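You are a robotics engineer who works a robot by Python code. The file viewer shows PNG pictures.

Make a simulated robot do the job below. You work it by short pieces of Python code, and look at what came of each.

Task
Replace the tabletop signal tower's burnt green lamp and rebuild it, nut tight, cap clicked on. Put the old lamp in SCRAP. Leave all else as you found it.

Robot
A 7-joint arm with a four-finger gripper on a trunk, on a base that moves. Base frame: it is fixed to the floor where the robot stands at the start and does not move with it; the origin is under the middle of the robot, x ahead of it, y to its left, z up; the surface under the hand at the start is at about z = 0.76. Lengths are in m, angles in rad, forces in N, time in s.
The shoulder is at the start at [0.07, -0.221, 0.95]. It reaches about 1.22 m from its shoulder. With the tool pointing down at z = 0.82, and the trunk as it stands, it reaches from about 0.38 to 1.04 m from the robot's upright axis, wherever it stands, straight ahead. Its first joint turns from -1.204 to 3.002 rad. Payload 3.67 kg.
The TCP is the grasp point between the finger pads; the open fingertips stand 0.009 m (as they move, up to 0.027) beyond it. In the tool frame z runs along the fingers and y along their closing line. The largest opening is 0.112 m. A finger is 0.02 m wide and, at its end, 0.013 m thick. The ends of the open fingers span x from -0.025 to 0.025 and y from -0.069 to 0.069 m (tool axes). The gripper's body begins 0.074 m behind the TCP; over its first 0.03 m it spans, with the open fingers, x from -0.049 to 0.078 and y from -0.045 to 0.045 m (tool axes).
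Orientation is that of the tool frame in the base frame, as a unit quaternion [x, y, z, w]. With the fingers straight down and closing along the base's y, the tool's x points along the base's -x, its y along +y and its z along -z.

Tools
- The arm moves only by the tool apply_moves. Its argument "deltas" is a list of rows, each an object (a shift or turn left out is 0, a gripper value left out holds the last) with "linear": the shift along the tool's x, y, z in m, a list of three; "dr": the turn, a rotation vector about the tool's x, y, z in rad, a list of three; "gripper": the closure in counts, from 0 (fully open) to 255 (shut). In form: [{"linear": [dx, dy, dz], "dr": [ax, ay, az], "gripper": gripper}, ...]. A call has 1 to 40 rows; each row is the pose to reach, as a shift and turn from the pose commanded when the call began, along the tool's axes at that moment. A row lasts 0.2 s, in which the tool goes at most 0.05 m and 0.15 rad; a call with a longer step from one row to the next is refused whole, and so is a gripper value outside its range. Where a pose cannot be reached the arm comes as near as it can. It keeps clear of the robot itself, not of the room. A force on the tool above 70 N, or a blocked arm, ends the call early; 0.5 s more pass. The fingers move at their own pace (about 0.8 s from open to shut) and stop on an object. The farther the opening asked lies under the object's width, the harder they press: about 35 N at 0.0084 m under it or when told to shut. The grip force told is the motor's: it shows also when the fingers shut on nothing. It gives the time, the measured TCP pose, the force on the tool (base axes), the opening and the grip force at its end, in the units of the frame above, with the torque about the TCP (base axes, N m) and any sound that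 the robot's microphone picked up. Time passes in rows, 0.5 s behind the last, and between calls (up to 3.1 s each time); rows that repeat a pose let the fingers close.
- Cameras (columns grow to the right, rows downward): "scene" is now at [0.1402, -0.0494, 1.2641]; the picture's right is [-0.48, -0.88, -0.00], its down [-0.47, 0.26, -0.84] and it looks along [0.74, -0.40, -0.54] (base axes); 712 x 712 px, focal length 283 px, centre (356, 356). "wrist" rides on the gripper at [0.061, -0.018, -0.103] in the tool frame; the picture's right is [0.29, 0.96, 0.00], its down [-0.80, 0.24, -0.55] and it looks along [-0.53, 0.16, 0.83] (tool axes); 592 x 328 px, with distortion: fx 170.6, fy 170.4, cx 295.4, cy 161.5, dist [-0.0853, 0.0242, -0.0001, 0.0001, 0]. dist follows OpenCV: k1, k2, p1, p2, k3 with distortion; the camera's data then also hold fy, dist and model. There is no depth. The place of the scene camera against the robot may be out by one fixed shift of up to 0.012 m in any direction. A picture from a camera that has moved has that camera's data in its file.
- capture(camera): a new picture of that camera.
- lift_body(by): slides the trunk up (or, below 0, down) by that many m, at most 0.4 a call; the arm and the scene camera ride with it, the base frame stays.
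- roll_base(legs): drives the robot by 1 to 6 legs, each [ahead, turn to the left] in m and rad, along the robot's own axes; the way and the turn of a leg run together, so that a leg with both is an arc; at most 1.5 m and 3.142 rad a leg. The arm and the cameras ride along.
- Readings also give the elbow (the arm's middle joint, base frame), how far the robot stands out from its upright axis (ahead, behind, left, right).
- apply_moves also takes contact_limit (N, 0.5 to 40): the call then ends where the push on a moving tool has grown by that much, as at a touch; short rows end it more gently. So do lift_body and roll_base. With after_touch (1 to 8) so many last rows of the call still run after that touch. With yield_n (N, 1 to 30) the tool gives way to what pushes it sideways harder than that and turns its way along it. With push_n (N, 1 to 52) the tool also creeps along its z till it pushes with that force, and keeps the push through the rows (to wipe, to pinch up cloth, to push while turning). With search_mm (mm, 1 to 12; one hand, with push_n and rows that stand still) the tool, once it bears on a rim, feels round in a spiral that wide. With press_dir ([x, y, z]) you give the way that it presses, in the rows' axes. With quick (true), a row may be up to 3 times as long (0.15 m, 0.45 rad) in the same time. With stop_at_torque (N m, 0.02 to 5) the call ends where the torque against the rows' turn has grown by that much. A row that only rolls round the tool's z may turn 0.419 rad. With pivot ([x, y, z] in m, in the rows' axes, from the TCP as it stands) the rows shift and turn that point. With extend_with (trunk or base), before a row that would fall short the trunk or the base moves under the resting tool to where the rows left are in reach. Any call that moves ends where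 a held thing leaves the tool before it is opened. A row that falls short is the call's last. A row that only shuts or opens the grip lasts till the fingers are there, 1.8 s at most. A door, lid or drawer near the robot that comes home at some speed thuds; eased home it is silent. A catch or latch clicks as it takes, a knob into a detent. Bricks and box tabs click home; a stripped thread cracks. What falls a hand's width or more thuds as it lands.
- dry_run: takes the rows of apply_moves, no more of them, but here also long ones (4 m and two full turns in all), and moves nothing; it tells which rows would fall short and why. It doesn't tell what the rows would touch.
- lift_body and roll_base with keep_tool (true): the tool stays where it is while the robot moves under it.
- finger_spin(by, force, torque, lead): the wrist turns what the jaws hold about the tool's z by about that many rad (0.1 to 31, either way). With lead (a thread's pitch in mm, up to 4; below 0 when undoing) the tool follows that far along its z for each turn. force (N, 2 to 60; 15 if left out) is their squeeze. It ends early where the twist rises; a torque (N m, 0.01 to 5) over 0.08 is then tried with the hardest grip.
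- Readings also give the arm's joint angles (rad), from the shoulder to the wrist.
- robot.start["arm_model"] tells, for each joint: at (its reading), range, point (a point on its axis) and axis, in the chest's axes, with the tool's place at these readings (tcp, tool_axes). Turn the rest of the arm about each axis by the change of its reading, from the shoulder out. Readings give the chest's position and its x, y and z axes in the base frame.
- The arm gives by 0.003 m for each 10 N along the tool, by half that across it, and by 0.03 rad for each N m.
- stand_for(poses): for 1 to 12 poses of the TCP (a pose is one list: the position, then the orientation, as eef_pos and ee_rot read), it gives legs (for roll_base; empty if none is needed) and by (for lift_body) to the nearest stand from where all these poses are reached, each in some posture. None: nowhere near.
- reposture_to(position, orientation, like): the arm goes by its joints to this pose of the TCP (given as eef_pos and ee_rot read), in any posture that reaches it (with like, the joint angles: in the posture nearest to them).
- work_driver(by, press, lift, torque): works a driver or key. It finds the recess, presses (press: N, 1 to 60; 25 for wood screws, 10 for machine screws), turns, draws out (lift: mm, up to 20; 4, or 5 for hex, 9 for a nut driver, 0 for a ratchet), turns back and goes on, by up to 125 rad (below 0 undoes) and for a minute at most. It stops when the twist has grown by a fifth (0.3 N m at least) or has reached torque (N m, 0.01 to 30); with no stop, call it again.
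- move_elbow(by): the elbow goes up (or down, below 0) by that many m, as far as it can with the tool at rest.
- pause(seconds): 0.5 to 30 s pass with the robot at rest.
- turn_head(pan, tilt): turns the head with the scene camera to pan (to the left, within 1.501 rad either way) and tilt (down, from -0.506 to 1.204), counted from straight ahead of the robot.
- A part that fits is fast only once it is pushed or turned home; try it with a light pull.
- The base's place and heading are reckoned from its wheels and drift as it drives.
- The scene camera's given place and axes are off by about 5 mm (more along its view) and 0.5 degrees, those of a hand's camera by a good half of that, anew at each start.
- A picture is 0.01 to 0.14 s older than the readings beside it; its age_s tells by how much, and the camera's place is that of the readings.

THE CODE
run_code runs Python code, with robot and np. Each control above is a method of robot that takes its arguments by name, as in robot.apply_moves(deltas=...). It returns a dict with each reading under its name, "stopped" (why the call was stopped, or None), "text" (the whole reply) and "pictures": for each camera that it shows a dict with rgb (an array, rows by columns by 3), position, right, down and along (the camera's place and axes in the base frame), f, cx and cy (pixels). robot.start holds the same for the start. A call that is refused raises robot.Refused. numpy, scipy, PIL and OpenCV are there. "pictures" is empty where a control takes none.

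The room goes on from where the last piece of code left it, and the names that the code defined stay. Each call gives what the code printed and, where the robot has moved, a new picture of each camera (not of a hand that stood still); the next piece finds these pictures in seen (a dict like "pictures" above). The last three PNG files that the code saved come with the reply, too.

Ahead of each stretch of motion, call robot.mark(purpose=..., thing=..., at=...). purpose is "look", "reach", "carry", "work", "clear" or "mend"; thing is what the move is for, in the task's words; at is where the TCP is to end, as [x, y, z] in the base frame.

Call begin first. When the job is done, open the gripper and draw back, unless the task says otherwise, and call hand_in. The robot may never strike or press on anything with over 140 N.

Request:
begin()

```text
The code runs in /workdir/runs/start0.
t: 0.0
eef_pos: [0.5235, -0.5134, 1.1295]
ee_rot: [0.0, 1.0, 0.001, 0.0]
force: [-0.4, 0.6, -0.2]
torque: [0.0, 0.01, 0.04]
finger_gap: 0.1119
finger_force: 0.0
joint angles: [2.96, -0.124, -0.75, 1.817, 0.223, -1.281, -0.798]
elbow: [0.1901, -0.1801, 1.4528]
trunk travel left (down, up): [-0.398, 0.442]
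robot x, y, heading: [0.0028, 0.0014, 0.001]
stands out: [0.587, 0.28, 0.3, 0.592]
chest position: [-0.0002, 0.0005, 0.9493]
chest axes: [[1.0, 0.0, -0.0001], [0.0, 1.0, 0.0004], [0.0001, -0.0004, 1.0]]
head pan, tilt: [-0.497, 0.567]
at 0 s; pictures: scene, wrist
```

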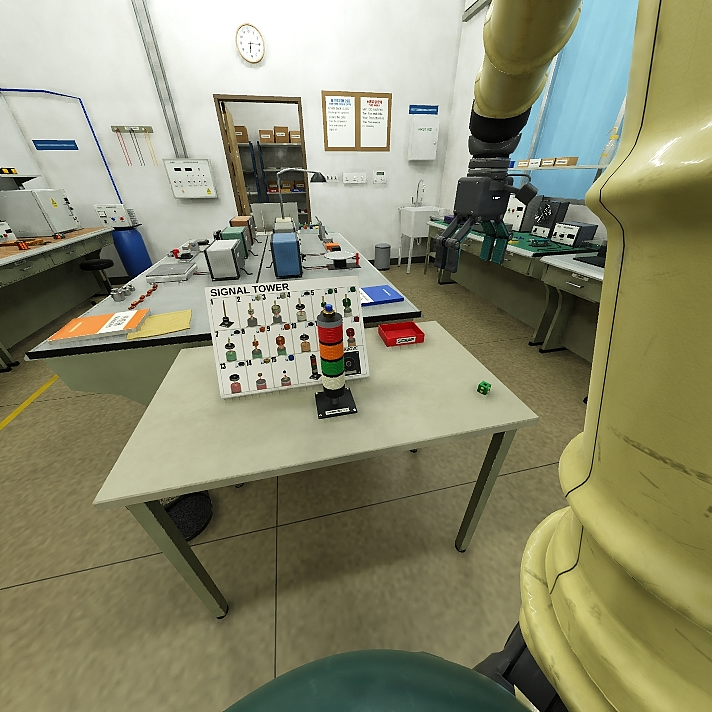

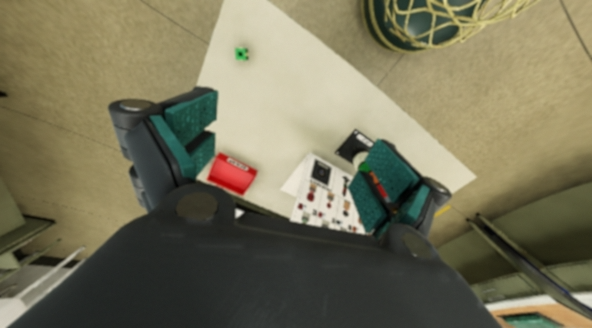

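```python
from PIL import Image
import cv2, json
s=robot.start
print(s.keys())
for k,v in s.items():
    if k not in('pictures',): print(k, v)
for c,p in s['pictures'].items():
    print(c,{k:(v if k!='rgb' else v.shape) for k,v in p.items()})
def crop(p,box,sc,name):
    im=Image.fromarray(p['rgb'] if isinstance(p,dict) else p).crop(box)
    im=im.resize((int(im.width*sc),int(im.height*sc)),Image.LANCZOS); im.save(name)
p=s['pictures']['scene']
crop(p,(195,270,385,430),6,'a.png')
crop(p,(360,300,520,420),6,'b.png')
```

```text
dict_keys(['stopped', 'text', 't', 'eef_pos', 'ee_rot', 'force', 'torque', 'finger_gap', 'finger_force', 'joint angles', 'elbow', 'trunk travel left (down, up)', 'robot x, y, heading', 'stands out', 'chest position', 'chest axes', 'head pan, tilt', 'pictures', 'arm_model'])
stopped None
text t: 0.0
eef_pos: [0.5235, -0.5134, 1.1295]
ee_rot: [0.0, 1.0, 0.001, 0.0]
force: [-0.4, 0.6, -0.2]
torque: [0.0, 0.01, 0.04]
finger_gap: 0.1119
finger_force: 0.0
joint angles: [2.96, -0.124, -0.75, 1.817, 0.223, -1.281, -0.798]
elbow: [0.1901, -0.1801, 1.4528]
trunk travel left (down, up): [-0.398, 0.442]
robot x, y, heading: [0.0028, 0.0014, 0.001]
stands out: [0.587, 0.28, 0.3, 0.592]
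chest position: [-0.0002, 0.0005, 0.9493]
chest axes: [[1.0, 0.0, -0.0001], [0.0, 1.0, 0.0004], [0.0001, -0.0004, 1.0]]
head pan, tilt: [-0.497, 0.567]
t 0.0
eef_pos [0.5235, -0.5134, 1.1295]
ee_rot [0.0, 1.0, 0.001, 0.0]
force [-0.4, 0.6, -0.2]
torque [0.0, 0.01, 0.04]
finger_gap 0.1119
finger_force 0.0
joint angles [2.96, -0.124, -0.75, 1.817, 0.223, -1.281, -0.798]
elbow [0.1901, -0.1801, 1.4528]
trunk travel left (down, up) [-0.398, 0.442]
robot x, y, heading [0.0028, 0.0014, 0.001]
stands out [0.587, 0.28, 0.3, 0.592]
chest position [-0.0002, 0.0005, 0.9493]
chest axes [[1.0, 0.0, -0.0001], [0.0, 1.0, 0.0004], [0.0001, -0.0004, 1.0]]
head pan, tilt [-0.497, 0.567]
arm_model {'at': [2.96008, -0.12357, -0.75084, 1.81724, 0.22288, -1.28072, -0.79849], 'range': [[-1.15192, 2.96706], [-0.40143, 2.56563], [-2.56563, 2.56563], [0.03491, 2.51327], [-2.86234, 2.86234], [-2.00713, 2.00713], [-3.00197, 3.00197]], 'point': [[0.0699, -0.1358, 0.0001], [0.0699, -0.2211, 0.0002], [0.0978, -0.2018, 0.1524], [0.1899, -0.1816, 0.5059], [0.3054, -0.2887, 0.4962], [0.5236, -0.5129, 0.403], [0.5236, -0.513, 0.348]], 'axis': [[0.0, -1.0, 0.0004], [0.9836, -0.0001, -0.1805], [0.1791, 0.1237, 0.976], [0.6548, 0.7254, -0.2121], [0.6684, -0.6868, -0.2855], [-0.7166, -0.6975, 0.0003], [0.0001, -0.0006, -1.0]], 'slides': [False, False, False, False, False, False, False], 'tcp': [0.5236, -0.513, 0.1815], 'tool_axes': [[-1.0, 0.0005, -0.0001], [0.0005, 1.0, -0.0006], [0.0001, -0.0006, -1.0]]}
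scene {'position': array([ 0.1402, -0.0494,  1.2641]), 'right': array([-4.779e-01, -8.784e-01, -3.000e-04]), 'down': array([-0.4717,  0.2569, -0.8435]), 'along': array([ 0.741 , -0.403 , -0.5371]), 'f': 283.3, 'cx': 356.0, 'cy': 356.0, 'age_s': 0.033, 'rgb': (712, 712, 3)}
wrist {'position': array([ 0.4641, -0.5315,  1.2333]), 'right': array([-2.882e-01,  9.575e-01,  9.000e-04]), 'down': array([0.7968, 0.2394, 0.5549]), 'along': array([ 0.5311,  0.1606, -0.8319]), 'f': 170.6, 'cx': 295.4, 'cy': 161.5, 'fy': 170.4, 'dist': array([-0.0853,  0.0242, -0.0001,  0.0001,  0.    ]), 'model': 'radial', 'age_s': 0.032, 'rgb': (328, 592, 3)}
at 0 s; pictures: a.png, b.png
```

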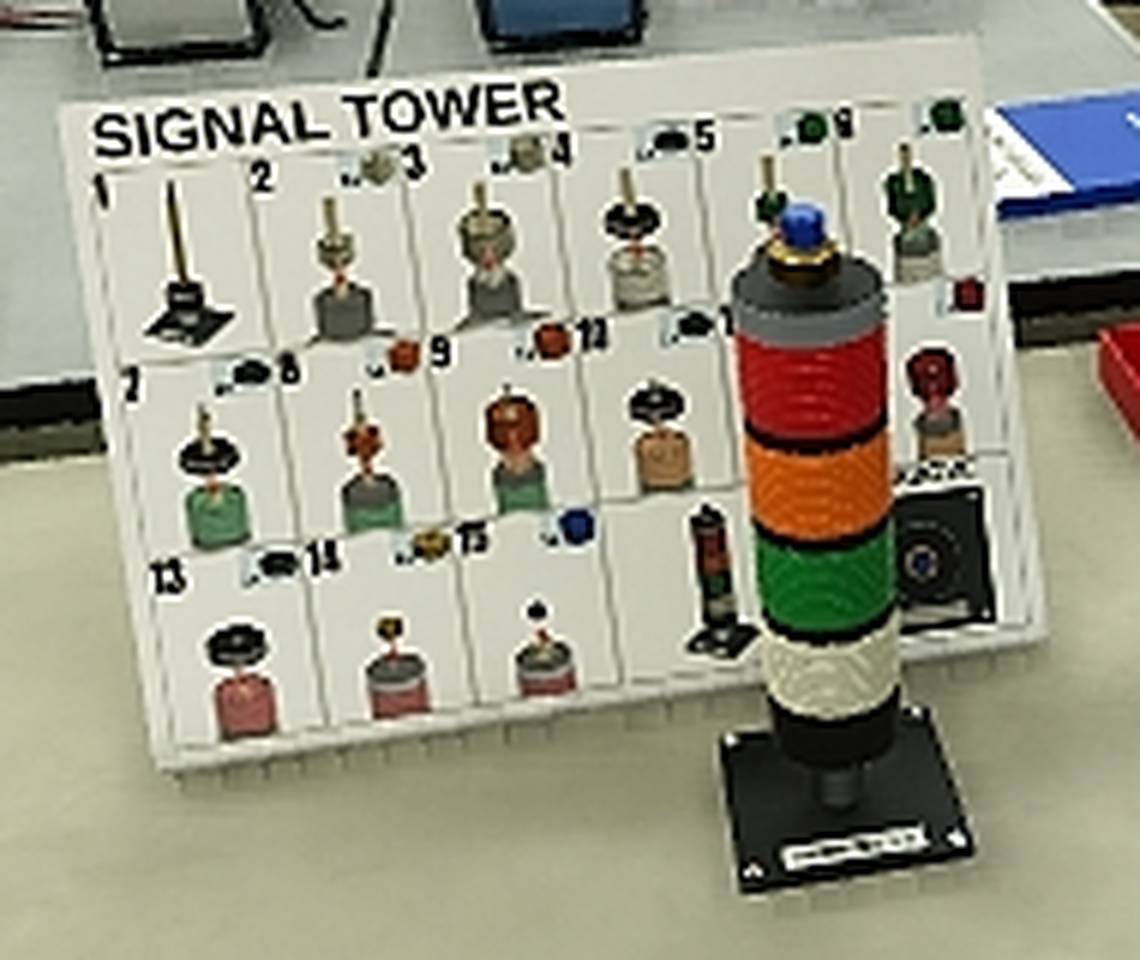

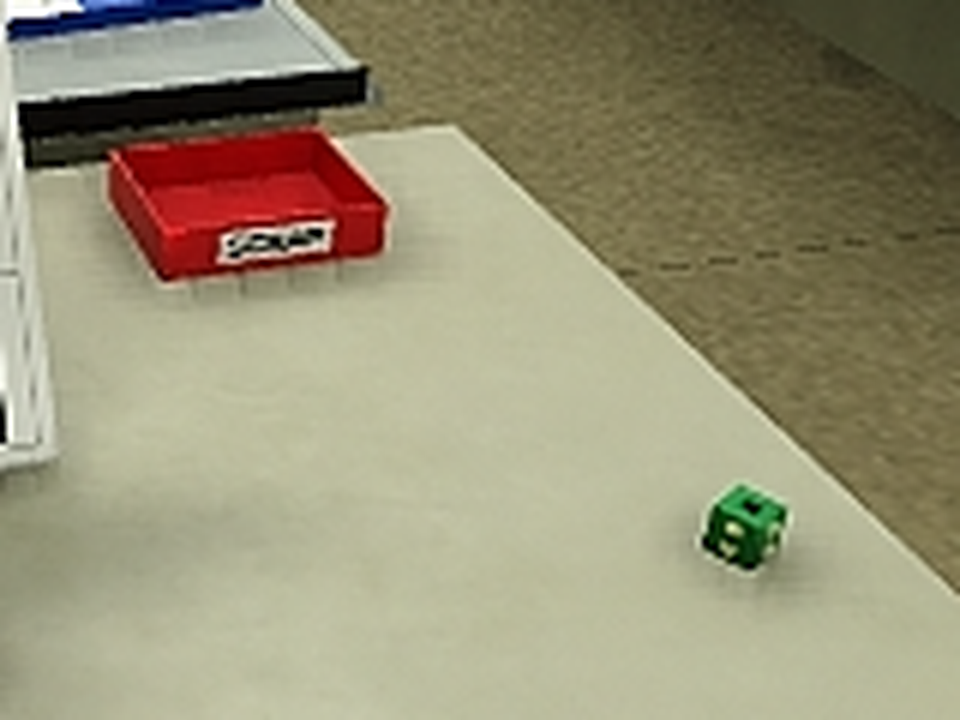

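```python
from scipy.spatial.transform import Rotation as Rot
def cap(cam,n=1):
    ims=[]
    for i in range(n):
        r=robot.capture(camera=cam); p=r['pictures'][cam]; ims.append(p['rgb'].astype(float))
    p=dict(p); p['rgb']=np.clip(np.mean(ims,0)+.5,0,255).astype(np.uint8); p['std']=np.std(ims,0).mean()
    return p
def ray(p,u,v):
    if 'dist' in p:
        K=np.array([[p['f'],0,p['cx']],[0,p['fy'],p['cy']],[0,0,1]])
        x,y=cv2.undistortPointsIter(np.array([[[u,v]]],float),K,np.array(p['dist']),None,None,(3,100,1e-9))[0,0]
    else: x,y=(u-p['cx'])/p['f'],(v-p['cy'])/p['f']
    d=p['along']+x*p['right']+y*p['down']; return d/np.linalg.norm(d)
def onz(p,u,v,z):
    d=ray(p,u,v); return p['position']+d*(z-p['position'][2])/d[2]
def proj(p,P):
    P=np.atleast_2d(P)-p['position']; x=P@p['right']/(P@p['along']); y=P@p['down']/(P@p['along'])
    if 'dist' in p:
        k1,k2,p1,p2,k3=p['dist']; r2=x*x+y*y; g=1+k1*r2+k2*r2*r2+k3*r2**3
        x,y=x*g+2*p1*x*y+p2*(r2+2*x*x), y*g+p1*(r2+2*y*y)+2*p2*x*y
    return np.c_[p['cx']+p['f']*x,p['cy']+p.get('fy',p['f'])*y]
r=robot.capture(camera='scene'); print(r['text'], r.keys())
S0=cap('scene',8); W0=cap('wrist',8); print(S0['std'],W0['std'])
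print(robot.capture(camera='scene')['text'])
for n,(u,v) in dict(tFL=(93,502),tFR=(540,419),tBR=(436,321),tBL=(181,349),lamp=(484,391),b1=(318.5,418),b2=(357,412),b3=(350,388),b4=(315,392),sc1=(388,346),sc2=(424,342),bd1=(222,399),bd2=(369,377)).items():
    print(n,onz(S0,u,v,0.76).round(3))
crop(S0,(300,295,370,425),9,'a.png')
crop(W0,(200,30,420,240),5,'b.png')
crop(S0,(195,270,385,410),7,'c.png')
```

```text
taken dict_keys(['stopped', 'text', 'taken', 'pictures'])
0.7157821743967798 4.864745765272444
taken
tFL [0.629 0.233 0.76 ]
tFR [ 0.367 -0.687  0.76 ]
tBR [ 0.914 -0.844  0.76 ]
tBL [1.164 0.081 0.76 ]
lamp [ 0.507 -0.653  0.76 ]
b1 [ 0.63 -0.21  0.76]
b2 [ 0.603 -0.304  0.76 ]
b3 [ 0.696 -0.333  0.76 ]
b4 [ 0.727 -0.24   0.76 ]
sc1 [ 0.839 -0.557  0.76 ]
sc2 [ 0.801 -0.687  0.76 ]
bd1 [ 0.819 -0.01   0.76 ]
bd2 [ 0.715 -0.406  0.76 ]
at 0 s; pictures: a.png, b.png, c.png
```

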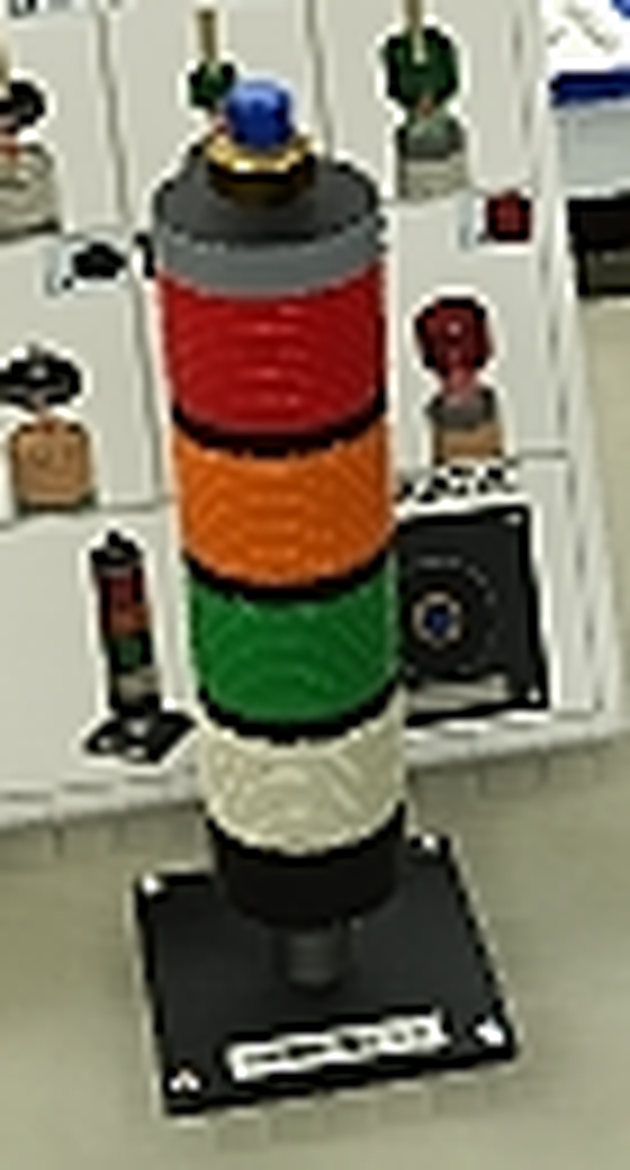

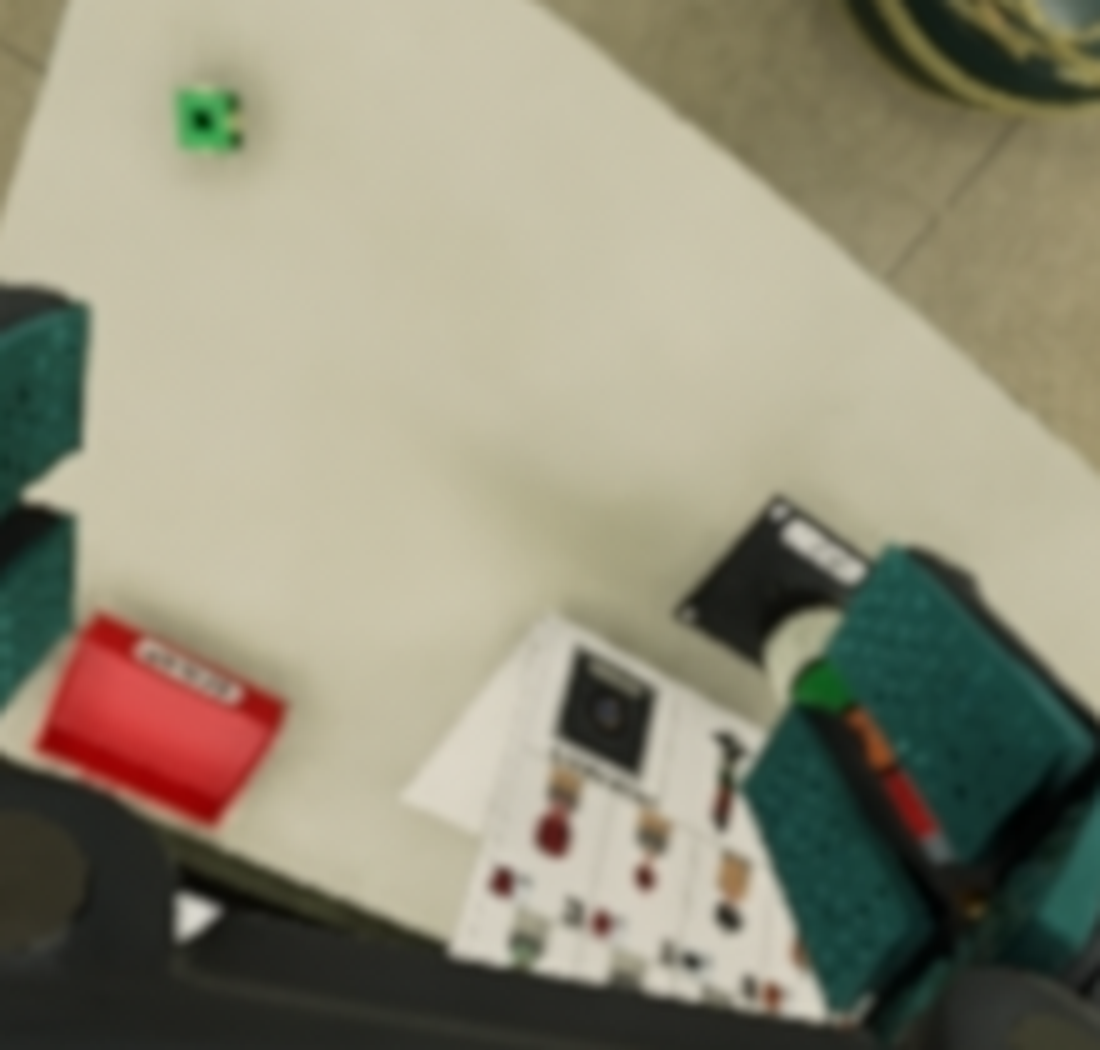

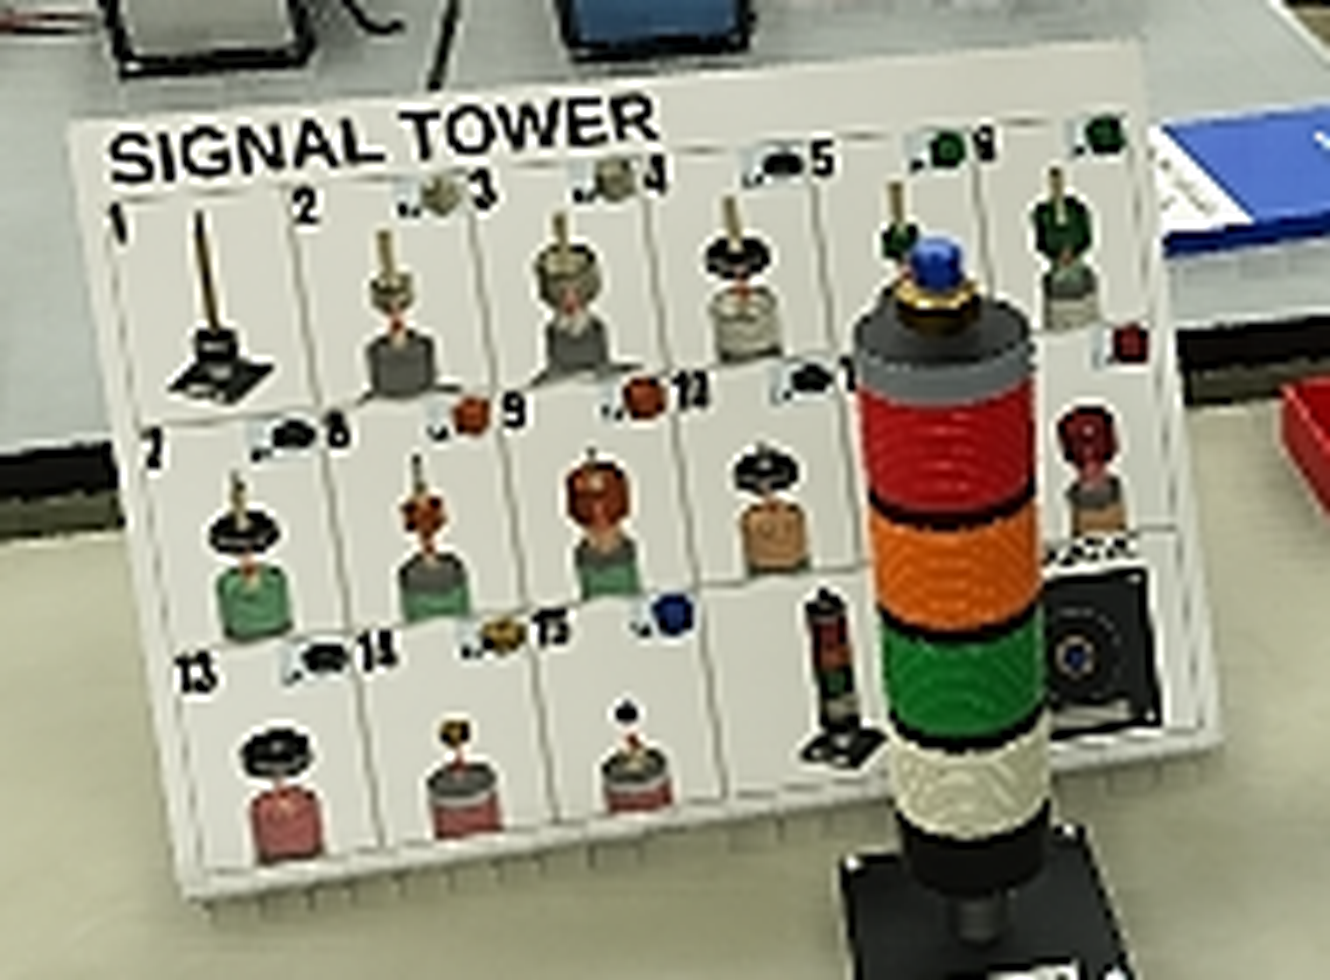

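```python
def tri(obs):
    A=np.zeros((3,3));b=np.zeros(3)
    for p,u,v in obs:
        d=ray(p,u,v);M=np.eye(3)-np.outer(d,d);A+=M;b+=M@p['position']
    X=np.linalg.solve(A,b)
    return X,[ (proj(p,X)[0]-[u,v]).round(2) for p,u,v in obs]
def uv(box,sc,x,y): return (box[0]+x/sc-0.5, box[1]+y/sc-0.5)
A=lambda x,y: uv((300,295),9,x,y); B=lambda x,y: uv((200,30),5,x,y); C=lambda x,y: uv((360,300),6,x,y)
print('lamp hole',tri([(S0,*C(752,506)),(W0,*B(203,120))]))
print('screw FR',tri([(S0,*A(489,1031)),(W0,*B(778,514))]))
print('screw BR',tri([(S0,*A(428,843)),(W0,*B(688,612))]))
print('bin FL top',tri([(S0,*C(160,238)),(W0,*B(268,750))]))
print('table FR',tri([(S0,540,419),(W0,228,-15)]))
print('table FL',tri([(S0,93,502),(W0,476,179)]))
for z in (0.76,0.768):
    sc=[onz(S0,*A(*q),z) for q in [(489,1031),(428,843),(152,884),(184,1082)]]
    print(np.round(sc,4),np.mean(sc,0))
ax=np.mean(sc,0)
def onaxis(p,u,v,ax,r=0):
    d=ray(p,u,v); h=ax[:2]-p['position'][:2]; D=np.linalg.norm(h); h/=D
    t=(D-r)/(d[:2]@h); return p['position']+t*d
for n,q,r in [('captop',(259,95),0),('capbot',(260,150),.008),('nut top front',(262,175),.013),('nutbot',(262,205),.013),('lidtop f',(270,250),.027),('lidbot',(272,297),.027),('redbot',(278,432),.027),('or top',(280,453),.027),('or bot',(288,583),.027),('gr top',(290,602),.027),('gr bot',(298,722),.027),('wh top',(299,742),.027),('wh bot',(305,850),.027),('base bot',(310,925),.027),('L',(153,215),0),('R',(384,200),0),('capL',(224,115),0),('capR',(294,115),0),('nutL',(207,170),0),('nutR',(316,165),0)]:
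    print(n,onaxis(S0,*A(*q),ax,r).round(4))
```

```text
lamp hole (array([ 0.50480391, -0.64895179,  0.78739994]), [array([1.24, 0.24]), array([0.63, 1.41])])
screw FR (array([ 0.61130186, -0.29968333,  0.76465196]), [array([0.14, 0.1 ]), array([0.02, 0.14])])
screw BR (array([ 0.69137675, -0.32263208,  0.76507742]), [array([0.57, 0.52]), array([0.14, 0.65])])
bin FL top (array([ 0.86729612, -0.56421717,  0.77494209]), [array([-0.72, -0.75]), array([-0.2 , -1.05])])
table FR (array([ 0.37969617, -0.71013457,  0.73795032]), [array([-2.21, -0.17]), array([-1.31, -3.08])])
table FL (array([0.63553632, 0.23705625, 0.76309931]), [array([-2.62, -3.16]), array([-0.78, -1.9 ])])
[[ 0.6162 -0.3019  0.76  ]
 [ 0.6998 -0.3251  0.76  ]
 [ 0.7225 -0.2419  0.76  ]
 [ 0.6387 -0.2179  0.76  ]] [ 0.6693085  -0.27170596  0.76      ]
[[ 0.6086 -0.2979  0.768 ]
 [ 0.6909 -0.3207  0.768 ]
 [ 0.7133 -0.2389  0.768 ]
 [ 0.6308 -0.2152  0.768 ]] [ 0.66091161 -0.268178    0.768     ]
captop [ 0.6616 -0.2665  1.0338]
capbot [ 0.6544 -0.2629  1.0234]
nut top front [ 0.6498 -0.2611  1.0193]
nutbot [ 0.6499 -0.2608  1.0117]
lidtop f [ 0.6365 -0.2566  1.0067]
lidbot [ 0.6366 -0.2564  0.9946]
redbot [ 0.6367 -0.2561  0.9583]
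or top [ 0.6366 -0.2563  0.9524]
or bot [ 0.6366 -0.2564  0.9147]
gr top [ 0.6365 -0.2567  0.909 ]
gr bot [ 0.6363 -0.257   0.8716]
wh top [ 0.6363 -0.257   0.8651]
wh bot [ 0.6363 -0.257   0.829 ]
base bot [ 0.6362 -0.2572  0.8027]
L [ 0.672  -0.2417  1.0043]
R [ 0.6506 -0.2928  1.0057]
capL [ 0.6649 -0.2587  1.0292]
capR [ 0.6586 -0.2738  1.0285]
nutL [ 0.6668 -0.2542  1.0154]
nutR [ 0.6568 -0.2781  1.0155]
at 0 s; pictures: none, as the robot has not moved
```

```python
from scipy.spatial.transform import Slerp
from scipy.optimize import least_squares
np.set_printoptions(precision=4,suppress=True)
def ori(head,pitch):
    h,t=np.radians(head),np.radians(pitch)
    z=np.array([np.cos(h)*np.cos(t),np.sin(h)*np.cos(t),-np.sin(t)]); x=np.array([np.cos(h)*np.sin(t),np.sin(h)*np.sin(t),np.cos(t)])
    return Rot.from_matrix(np.c_[x,np.cross(z,x),z])
CMD=[np.array(s['eef_pos']),Rot.from_quat(s['ee_rot'])]; G=[0]; LAST=[s]
def row(P,R,g=None,base=None):
    P0,R0=base or CMD
    d=dict(linear=R0.inv().apply(np.array(P)-P0).tolist(),dr=(R0.inv()*R).as_rotvec().tolist())
    if g is not None: d['gripper']=float(g)
    return d
def dry(ps):
    r=robot.dry_run(deltas=[row(P,R) for P,R in ps]); print(r['text']); return r
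T=np.array([0.664,-0.2695])
for hd in (20,40,55,70):
    print('--',hd)
    dry([([*T,1.09],ori(150,90)),([*T,1.05],ori(150,90)),([*T,1.09],ori(150,90)),([.55,-.42,1.05],ori(150,90)),([.55,-.42,.79],ori(150,90)),([.55,-.42,.9],ori(hd,70)),([.58,-.38,.91],ori(hd,20)),([*T,.91],ori(hd,20)),([*T,1.09],ori(hd,20)),([.62,-.1,1.09],ori(hd,20)),([.62,-.1,.8],ori(hd,20))])
crop(W0,(226,38,258,70),24,'a.png'); crop(S0,(468,372,500,404),24,'b.png')
```

```text
-- 20
would fall short: row 9, 10, 11 (row 9: the arm would meet the robot's body; short by 0.046 m and 0.0 rad; the last pose is in reach with the trunk moved by 0.1 m; with extend_with the robot looks for a place from which the rows are in reach)
-- 40
would fall short: row 10, 11 (row 10: the arm would meet the robot's body; short by 0.138 m and 0.0 rad; another posture of the arm reaches the last pose; with extend_with the robot looks for a place from which the rows are in reach)
-- 55
would fall short: row 10, 11 (row 10: the arm would meet the robot's body; short by 0.07 m and 0.0 rad; another posture of the arm reaches the last pose; with extend_with the robot looks for a place from which the rows are in reach)
-- 70
every row is in reach
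at 0 s; pictures: scene, wrist, a.png, b.png
```

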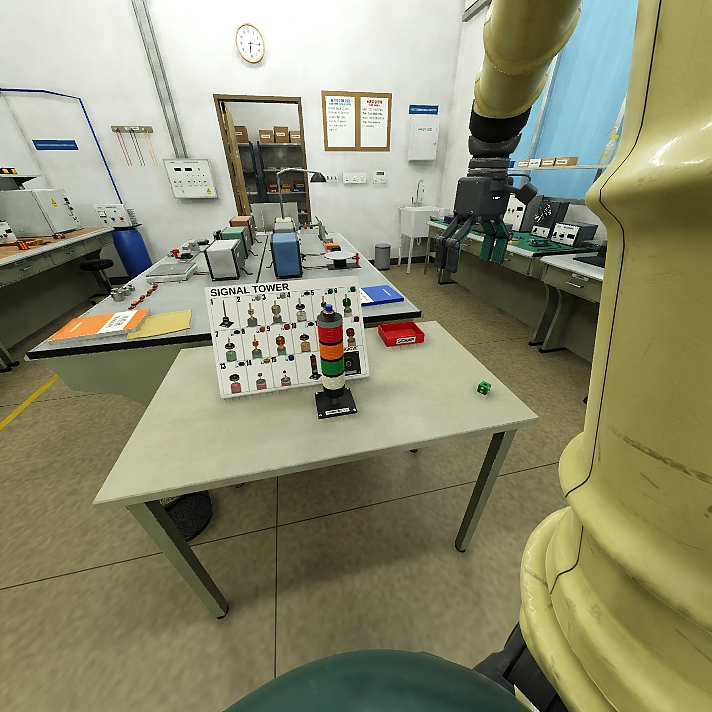

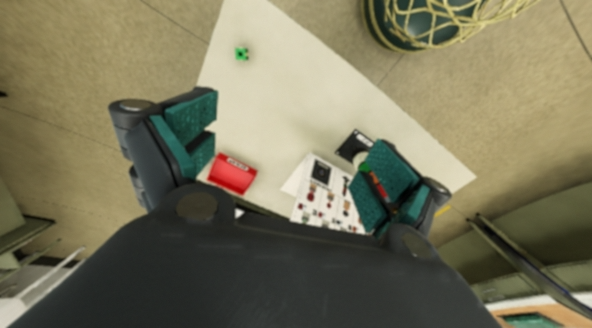

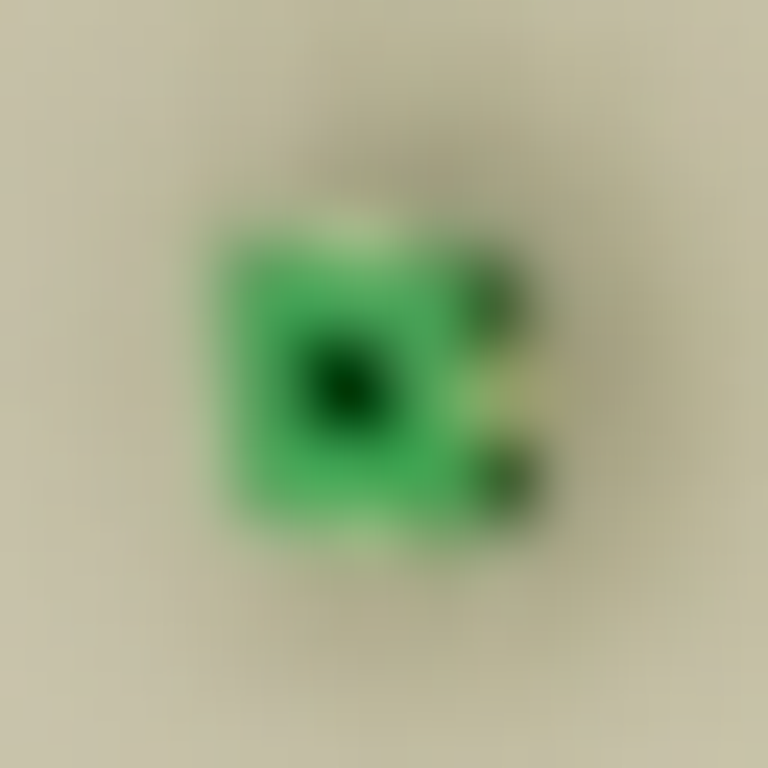

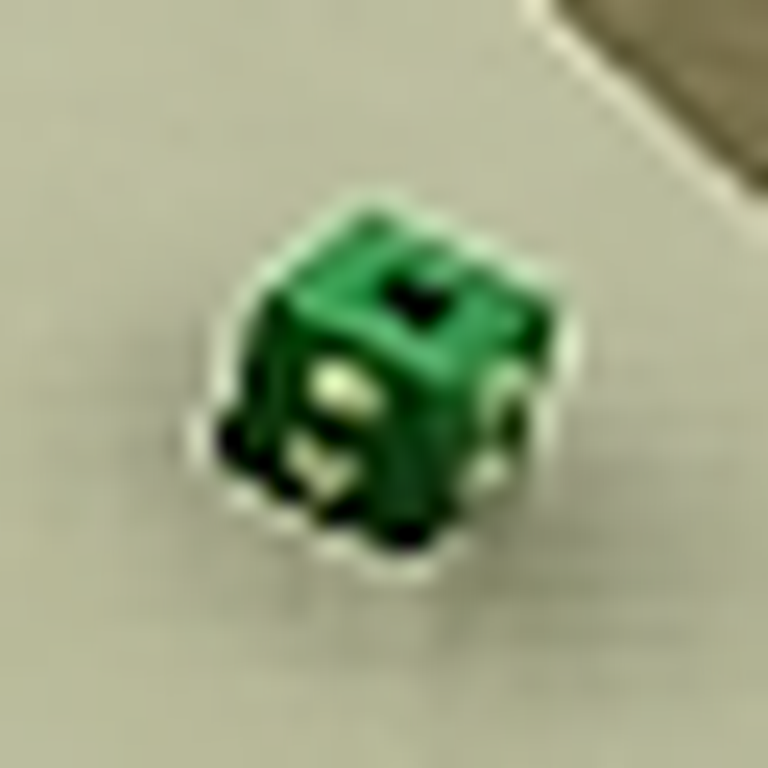

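```python
L=lambda x,y: uv((468,372),24,x,y)
cs=np.array([onz(S0,*L(*q),0.787) for q in [(278,295),(440,378),(558,305),(372,210)]]); print(cs)
for i in range(4):
    d=cs[(i+1)%4]-cs[i]; print(np.linalg.norm(d),np.degrees(np.arctan2(d[1],d[0]))%90)
L=lambda x,y: uv((226,38),24,x,y)
cs=np.array([onz(W0,*L(*q),0.787) for q in [(215,245),(235,535),(480,535),(470,245)]]); print(cs)
for i in range(4):
    d=cs[(i+1)%4]-cs[i]; print(np.linalg.norm(d),np.degrees(np.arctan2(d[1],d[0]))%90)
def hv(h): return np.array([np.cos(np.radians(h)),np.sin(np.radians(h)),0])
for hd in (20,35,50,65):
  for pt in (20,25):
    print('--',hd,pt)
    R=ori(hd,pt); Tg=np.array([*T,.91])
    dry([([*T,1.09],ori(150,90)),([.55,-.42,1.05],ori(150,90)),([.55,-.42,.79],ori(150,90)),([.55,-.42,.9],ori(hd,70)),(Tg-.1*hv(hd),R),(Tg,R),([*T,1.09],R),([.68,-.52,1.09],ori(20,pt)),([.68,-.52,.8],ori(20,pt)),([.505,-.65,.85],ori(20,pt)),([.505,-.65,.79],ori(20,pt)),([.42,-.68,.82],ori(20,pt))])
```

```text
[[ 0.515  -0.6338  0.787 ]
 [ 0.4959 -0.6377  0.787 ]
 [ 0.4986 -0.6601  0.787 ]
 [ 0.521  -0.6559  0.787 ]]
0.019502886209013526 11.578579483204209
0.022560238014008492 6.88050577149987
0.022719087155739996 10.609528939899572
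0.02290938171491182 14.99482178775277
[[ 0.4942 -0.6648  0.787 ]
 [ 0.5181 -0.6599  0.787 ]
 [ 0.5118 -0.637   0.787 ]
 [ 0.4878 -0.6416  0.787 ]]
0.02443041706129165 11.599426407097834
0.02382322674456304 15.390492260372142
0.024431754488177564 11.060147800825376
0.024052697934410994 15.354881354079282
-- 20 20
would fall short: row 5, 6, 7, 8 (row 5: joint 4 at its end (1 is at the shoulder); short by 0.033 m and 0.332 rad; another posture of the arm reaches the last pose; with extend_with the robot looks for a place from which the rows are in reach)
-- 20 25
would fall short: row 5, 6, 7, 8 (row 5: joint 4 at its end (1 is at the shoulder); short by 0.028 m and 0.227 rad; another posture of the arm reaches the last pose; with extend_with the robot looks for a place from which the rows are in reach)
-- 35 20
every row is in reach
-- 35 25
every row is in reach
-- 50 20
every row is in reach
-- 50 25
every row is in reach
-- 65 20
every row is in reach
-- 65 25
every row is in reach
at 0 s; pictures: scene, wrist
```

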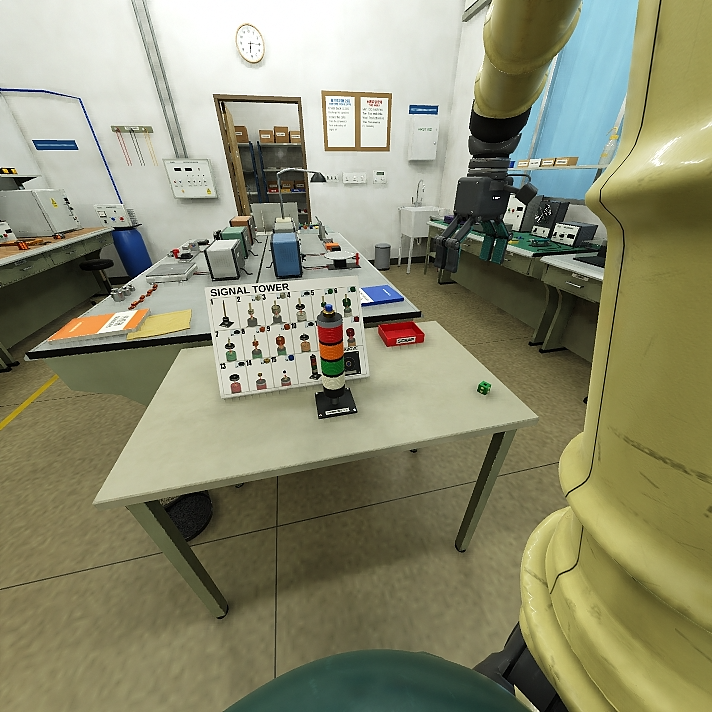

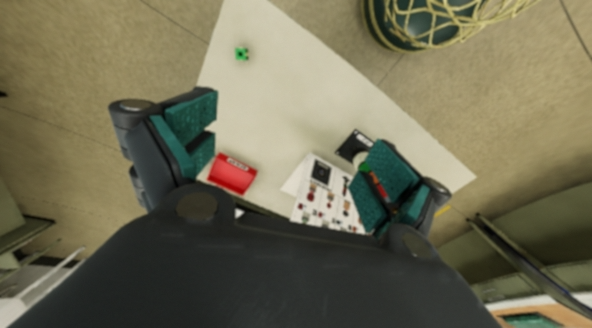

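```python
def plan(wps,sm=0.5):
    # wps: (P,R,g,v)  -> smoothed samples every 0.2 s
    P0,R0=CMD; g0=G[0]; dt=0.02
    Ps=[P0];Qs=[R0.as_quat()];gs=[g0]
    for P,R,g,v in wps:
        P=np.array(P,float); R=R0 if R is None else R; g=g0 if g is None else g
        Tt=max(np.linalg.norm(P-P0)/v,(R0.inv()*R).magnitude()/0.68,dt); n=int(np.ceil(Tt/dt))
        sl=Slerp([0,1],Rot.concatenate([R0,R]))
        for i in range(1,n+1):
            a=i/n; Ps.append(P0+a*(P-P0)); q=sl(a).as_quat(); Qs.append(q if q@Qs[-1]>0 else -q); gs.append(g0+a*(g-g0))
        P0,R0,g0=P,R,g
    X=np.c_[np.array(Ps),np.array(Qs),gs]; k=max(1,int(sm/dt))
    X=np.r_[np.repeat(X[:1],k-1,0),X,np.repeat(X[-1:],k-1,0)]
    X=np.array([X[i:i+k].mean(0) for i in range(len(X)-k+1)])
    n=int(np.ceil((len(X)-1)/10)); idx=np.linspace(0,len(X)-1,n+1)[1:]
    Y=np.array([np.interp(idx,np.arange(len(X)),X[:,j]) for j in range(8)]).T
    return [(y[:3],Rot.from_quat(y[3:7]),round(y[7])) for y in Y]
def meas(r): return np.array(r['eef_pos']),Rot.from_quat(r['ee_rot'])
def rep(r,full=False):
    LAST[0]=r; P,R=meas(r)
    if full or r['stopped']: print(r['text'])
    else:
        print('t',r['t'],'pos',r['eef_pos'],'F',r['force'],'M',r['torque'],'gap',r['finger_gap'],'gf',r['finger_force'],'q',r['joint angles'],'chest',r['chest position'])
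        ex={k:v for k,v in r.items() if k not in s}
        if ex: print(ex)
    print('  meas-cmd mm',((P-CMD[0])*1000).round(2),'mrad',((R*CMD[1].inv()).as_rotvec()*1000).round(1))
def send(sam,full=False,**kw):
    for i in range(0,len(sam),40):
        ch=sam[i:i+40]
        r=robot.apply_moves(deltas=[row(P,R,g) for P,R,g in ch],**kw)
        if r['stopped']:
            CMD[0],CMD[1]=meas(r); rep(r,True); return r
        CMD[0],CMD[1]=np.array(ch[-1][0]),ch[-1][1]
        if ch[-1][2] is not None: G[0]=ch[-1][2]
    rep(r,full); return r
def go(wps,sm=0.5,full=False,**kw): return send(plan(wps,sm),full,**kw)
def grip(g,n=1,**kw): return send([(CMD[0],CMD[1],g)]*n,**kw)
RT=ori(157,90)
robot.mark(purpose='reach',thing='cap',at=[*T,1.047])
r=go([([*T,1.105],RT,150,0.2),([*T,1.085],RT,150,0.1)],full=True)
S1=cap('scene',4); W1=cap('wrist',12)
crop(S1,(295,250,365,340),11,'a.png'); crop(W1,(196,60,396,230),6,'b.png')
```

```text
t: 2.7
eef_pos: [0.6648, -0.2691, 1.0863]
ee_rot: [0.2, 0.98, 0.0, 0.001]
force: [0.6, 0.4, 0.7]
torque: [-0.01, -0.03, -0.02]
finger_gap: 0.0469
finger_force: 0.1
joint angles: [2.882, -0.271, -0.356, 1.758, 0.358, -1.243, -0.009]
elbow: [0.2344, -0.0941, 1.4287]
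joints allow a turn about the tool's z of: [0.0, -4.189]
trunk travel left (down, up): [-0.398, 0.442]
robot x, y, heading: [0.0028, 0.0014, 0.001]
stands out: [0.724, 0.28, 0.3, 0.328]
chest position: [-0.0002, 0.0007, 0.9496]
chest axes: [[1.0, 0.0, -0.0001], [0.0, 1.0, 0.0001], [0.0001, -0.0001, 1.0]]
head pan, tilt: [-0.499, 0.567]
  meas-cmd mm [0.8 0.4 1.3] mrad [-0.4 -2.  -1.2]
at 3 s; pictures: scene, wrist, a.png, b.png
```

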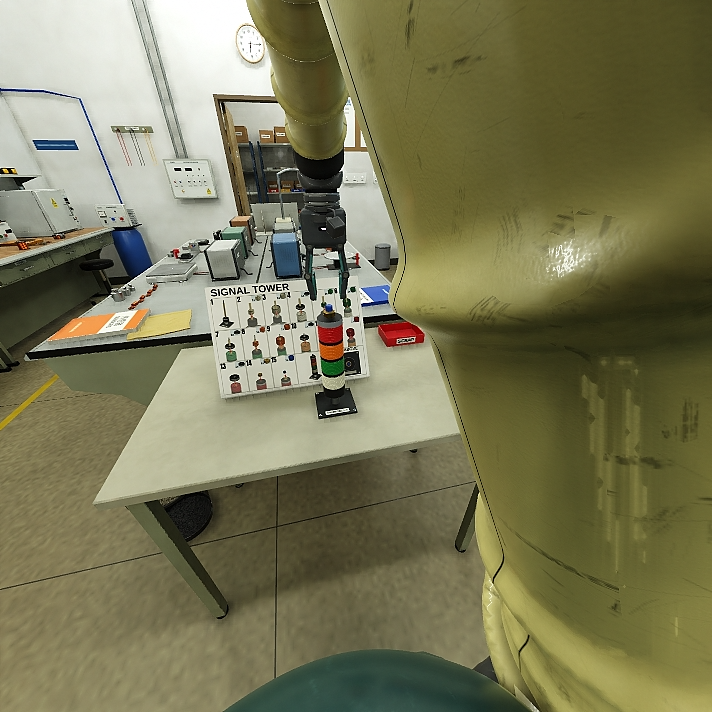

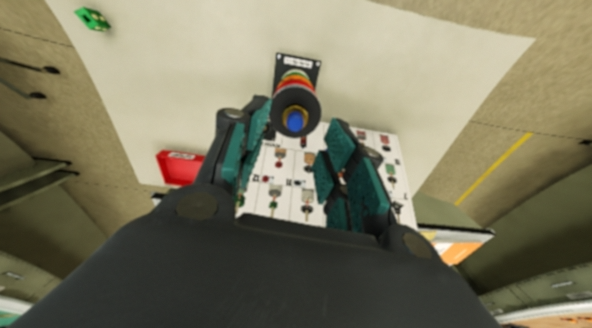

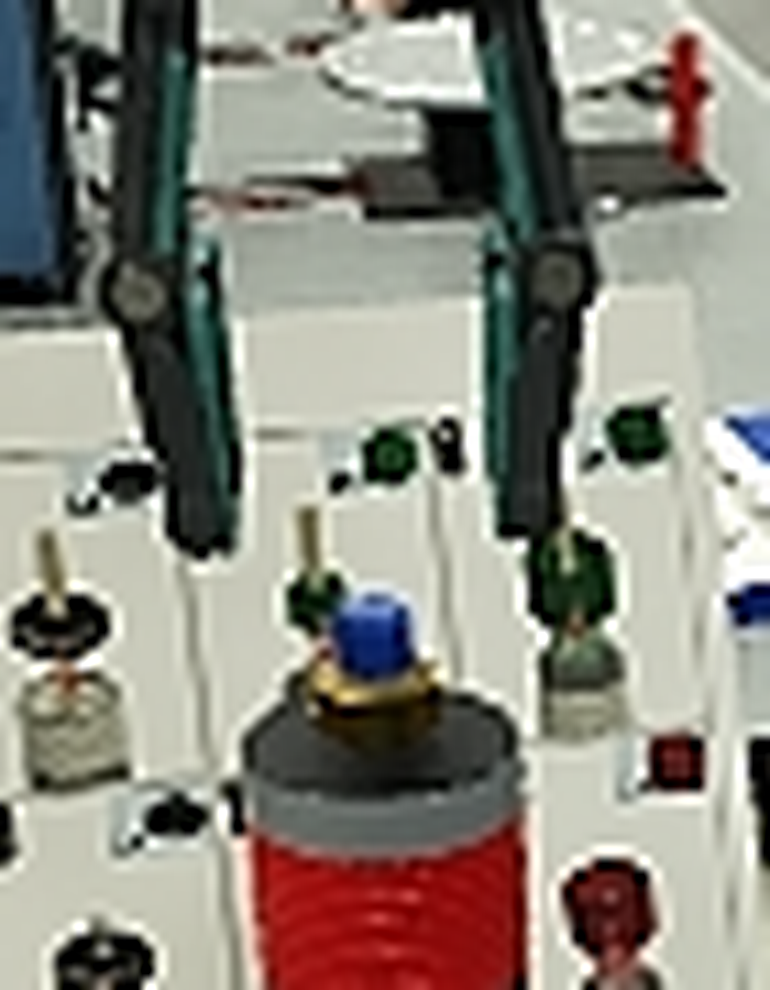

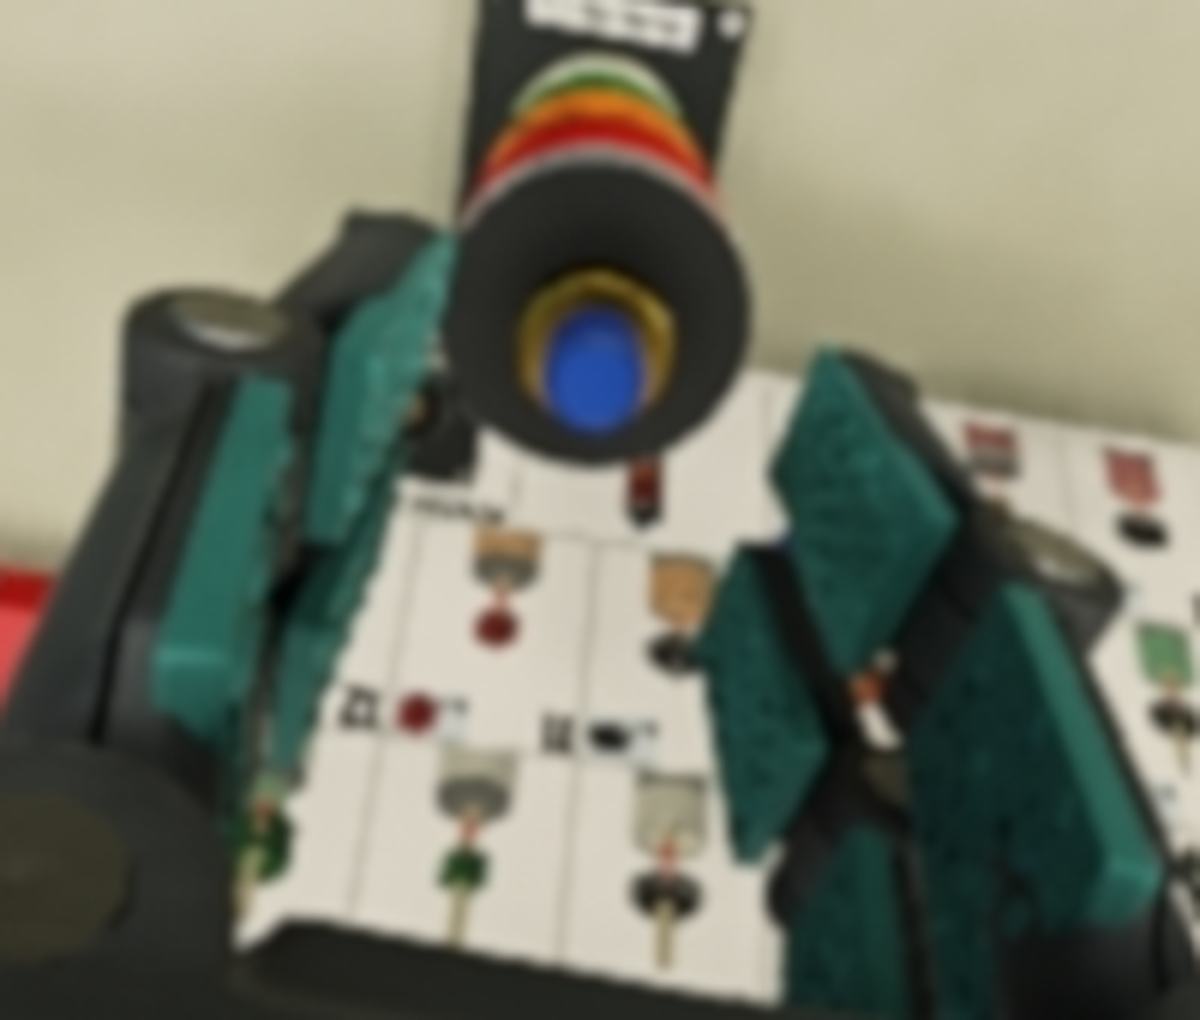

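```python
def tocam(p,r):
    P,R=meas(r); q=dict(p); q['position']=R.inv().apply(p['position']-P)
    for k in('right','down','along'): q[k]=R.inv().apply(p[k])
    return q
r1=LAST[0]; Wt=tocam(W1,r1); print({k:Wt[k] for k in('position','right','down','along')})
def onplane(p,u,v,i,c):
    d=ray(p,u,v); return p['position']+d*(c-p['position'][i])/d[i]
B=lambda x,y: uv((196,60),6,x,y)
for q in [(825,348),(770,470),(740,548),(697,650),(958,520),(850,705),(828,745),(745,865)]: print(onplane(Wt,*B(*q),1,0.02345))
A=lambda x,y: uv((295,250),11,x,y)
print('captop',tri([(S1,*A(372,612)),(W1,*B(594,388))]))
def fitc(P):
    P=np.array(P)[:,:2]; f=least_squares(lambda c:np.linalg.norm(P-c[:2],axis=1)-c[2],[*P.mean(0),.02]); return f.x,np.abs(f.fun).max()
for z in (1.003,1.006,1.009):
    print(z,fitc([onz(W1,*B(*q),z) for q in [(600,160),(690,195),(740,260),(750,315),(725,395),(670,447),(595,466),(520,450),(470,220),(520,180)]]))
crop(W1,(266,85,326,145),16,'a.png')
print(onz(W1,*B(597,268),1.012),onz(W1,*B(670,312),1.012),onz(W1,*B(525,305),1.012))
_=dry([(CMD[0],ori(157-60,90))]); _=dry([([*T,1.04],RT),([*T,1.04],ori(157-90,90)),([*T,1.04],ori(157,90)),([*T,1.04],ori(157+90,90))])
```

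```text
{'position': array([ 0.0605, -0.0185, -0.1019]), 'right': array([0.2866, 0.9581, 0.0012]), 'down': array([-0.7977,  0.2395, -0.5533]), 'along': array([-0.5304,  0.1576,  0.8329])}
[0.0253 0.0234 0.0311]
[0.0057 0.0234 0.0324]
[-0.007   0.0234  0.0308]
[-0.0262  0.0234  0.0303]
[ 0.029   0.0234 -0.0239]
[ 0.0066  0.0234 -0.0229]
[ 0.0012  0.0234 -0.0229]
[-0.021   0.0234 -0.0196]
captop (array([ 0.6626, -0.2686,  1.033 ]), [array([0.85, 0.07]), array([1.75, 0.66])])
1.003 (array([ 0.6611, -0.2705,  0.0288]), np.float64(0.0002530176569415475))
1.006 (array([ 0.6602, -0.2704,  0.0283]), np.float64(0.00024891688450019364))
1.009 (array([ 0.6592, -0.2703,  0.0278]), np.float64(0.0002448161120650258))
[ 0.6484 -0.2683  1.012 ] [ 0.6573 -0.2566  1.012 ] [ 0.6533 -0.2815  1.012 ]
every row is in reach
every row is in reach
at 3 s; pictures: scene, wrist, a.png
```

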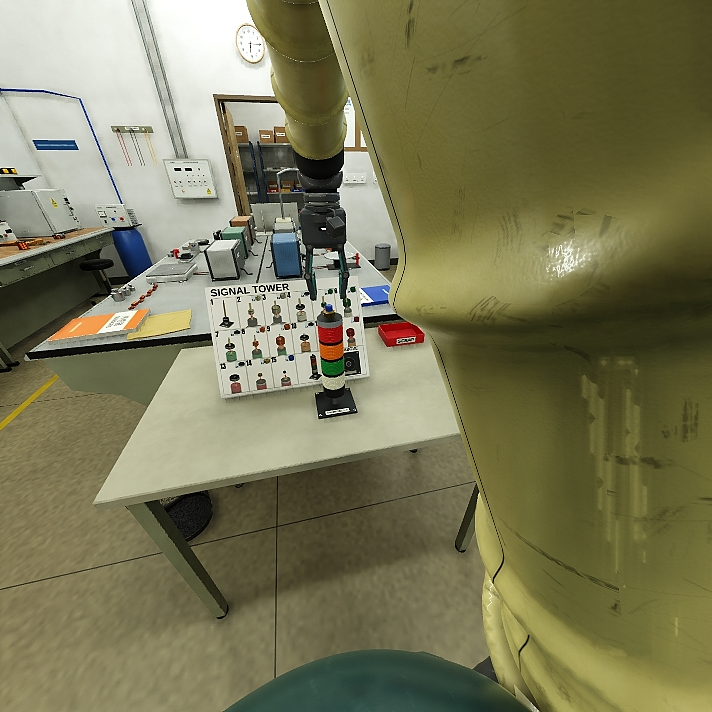

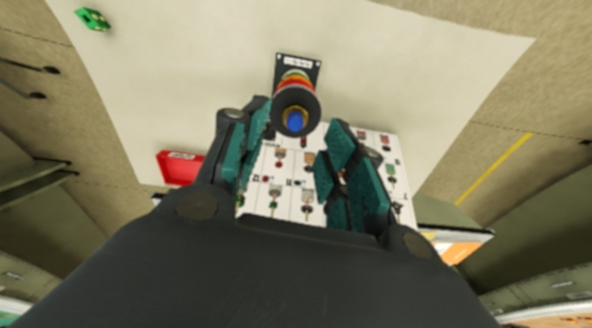

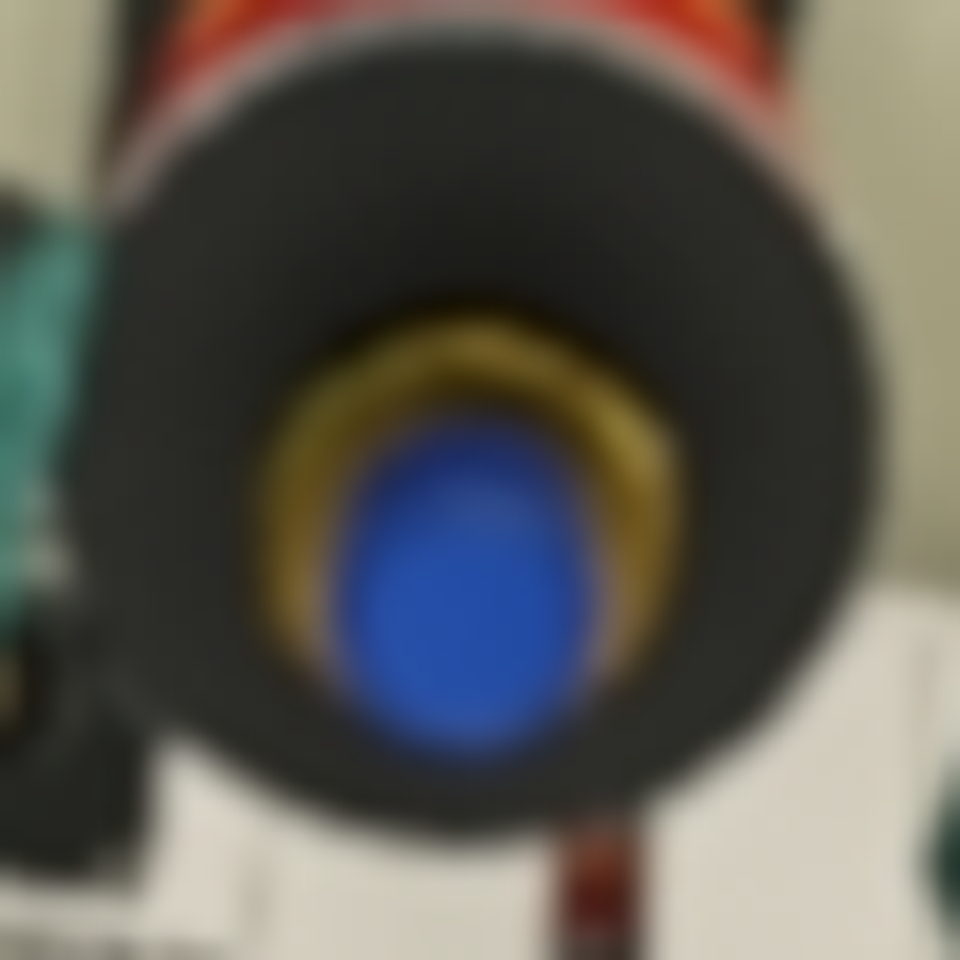

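```python
def crop2(p,box,sc,name,gam=1.0,pts=None,step=10):
    a=(p['rgb'] if isinstance(p,dict) else p); a=(255*(a/255.)**gam).astype(np.uint8)
    im=np.array(Image.fromarray(a).crop(box).resize((int((box[2]-box[0])*sc),int((box[3]-box[1])*sc)),Image.BICUBIC))
    if pts is not None:
        for u,v in np.vstack(pts): cv2.circle(im,(int(round((u-box[0]+.5)*sc)),int(round((v-box[1]+.5)*sc))),2,(255,0,255),-1)
    Image.fromarray(im).save(name)
crop2(W0,(150,70,250,190),9,'a.png',0.7); crop2(W0,(335,125,435,245),9,'b.png',0.7); crop2(W1,(230,85,370,215),8,'c.png',0.7)
print(W0['position'],W1['position'],CMD[1].inv().apply(W1['position']-CMD[0]))
```

```text
[ 0.4641 -0.5315  1.2333] [ 0.6017 -0.2624  1.1881] [ 0.0601 -0.0178 -0.1031]
at 3 s; pictures: a.png, b.png, c.png
```

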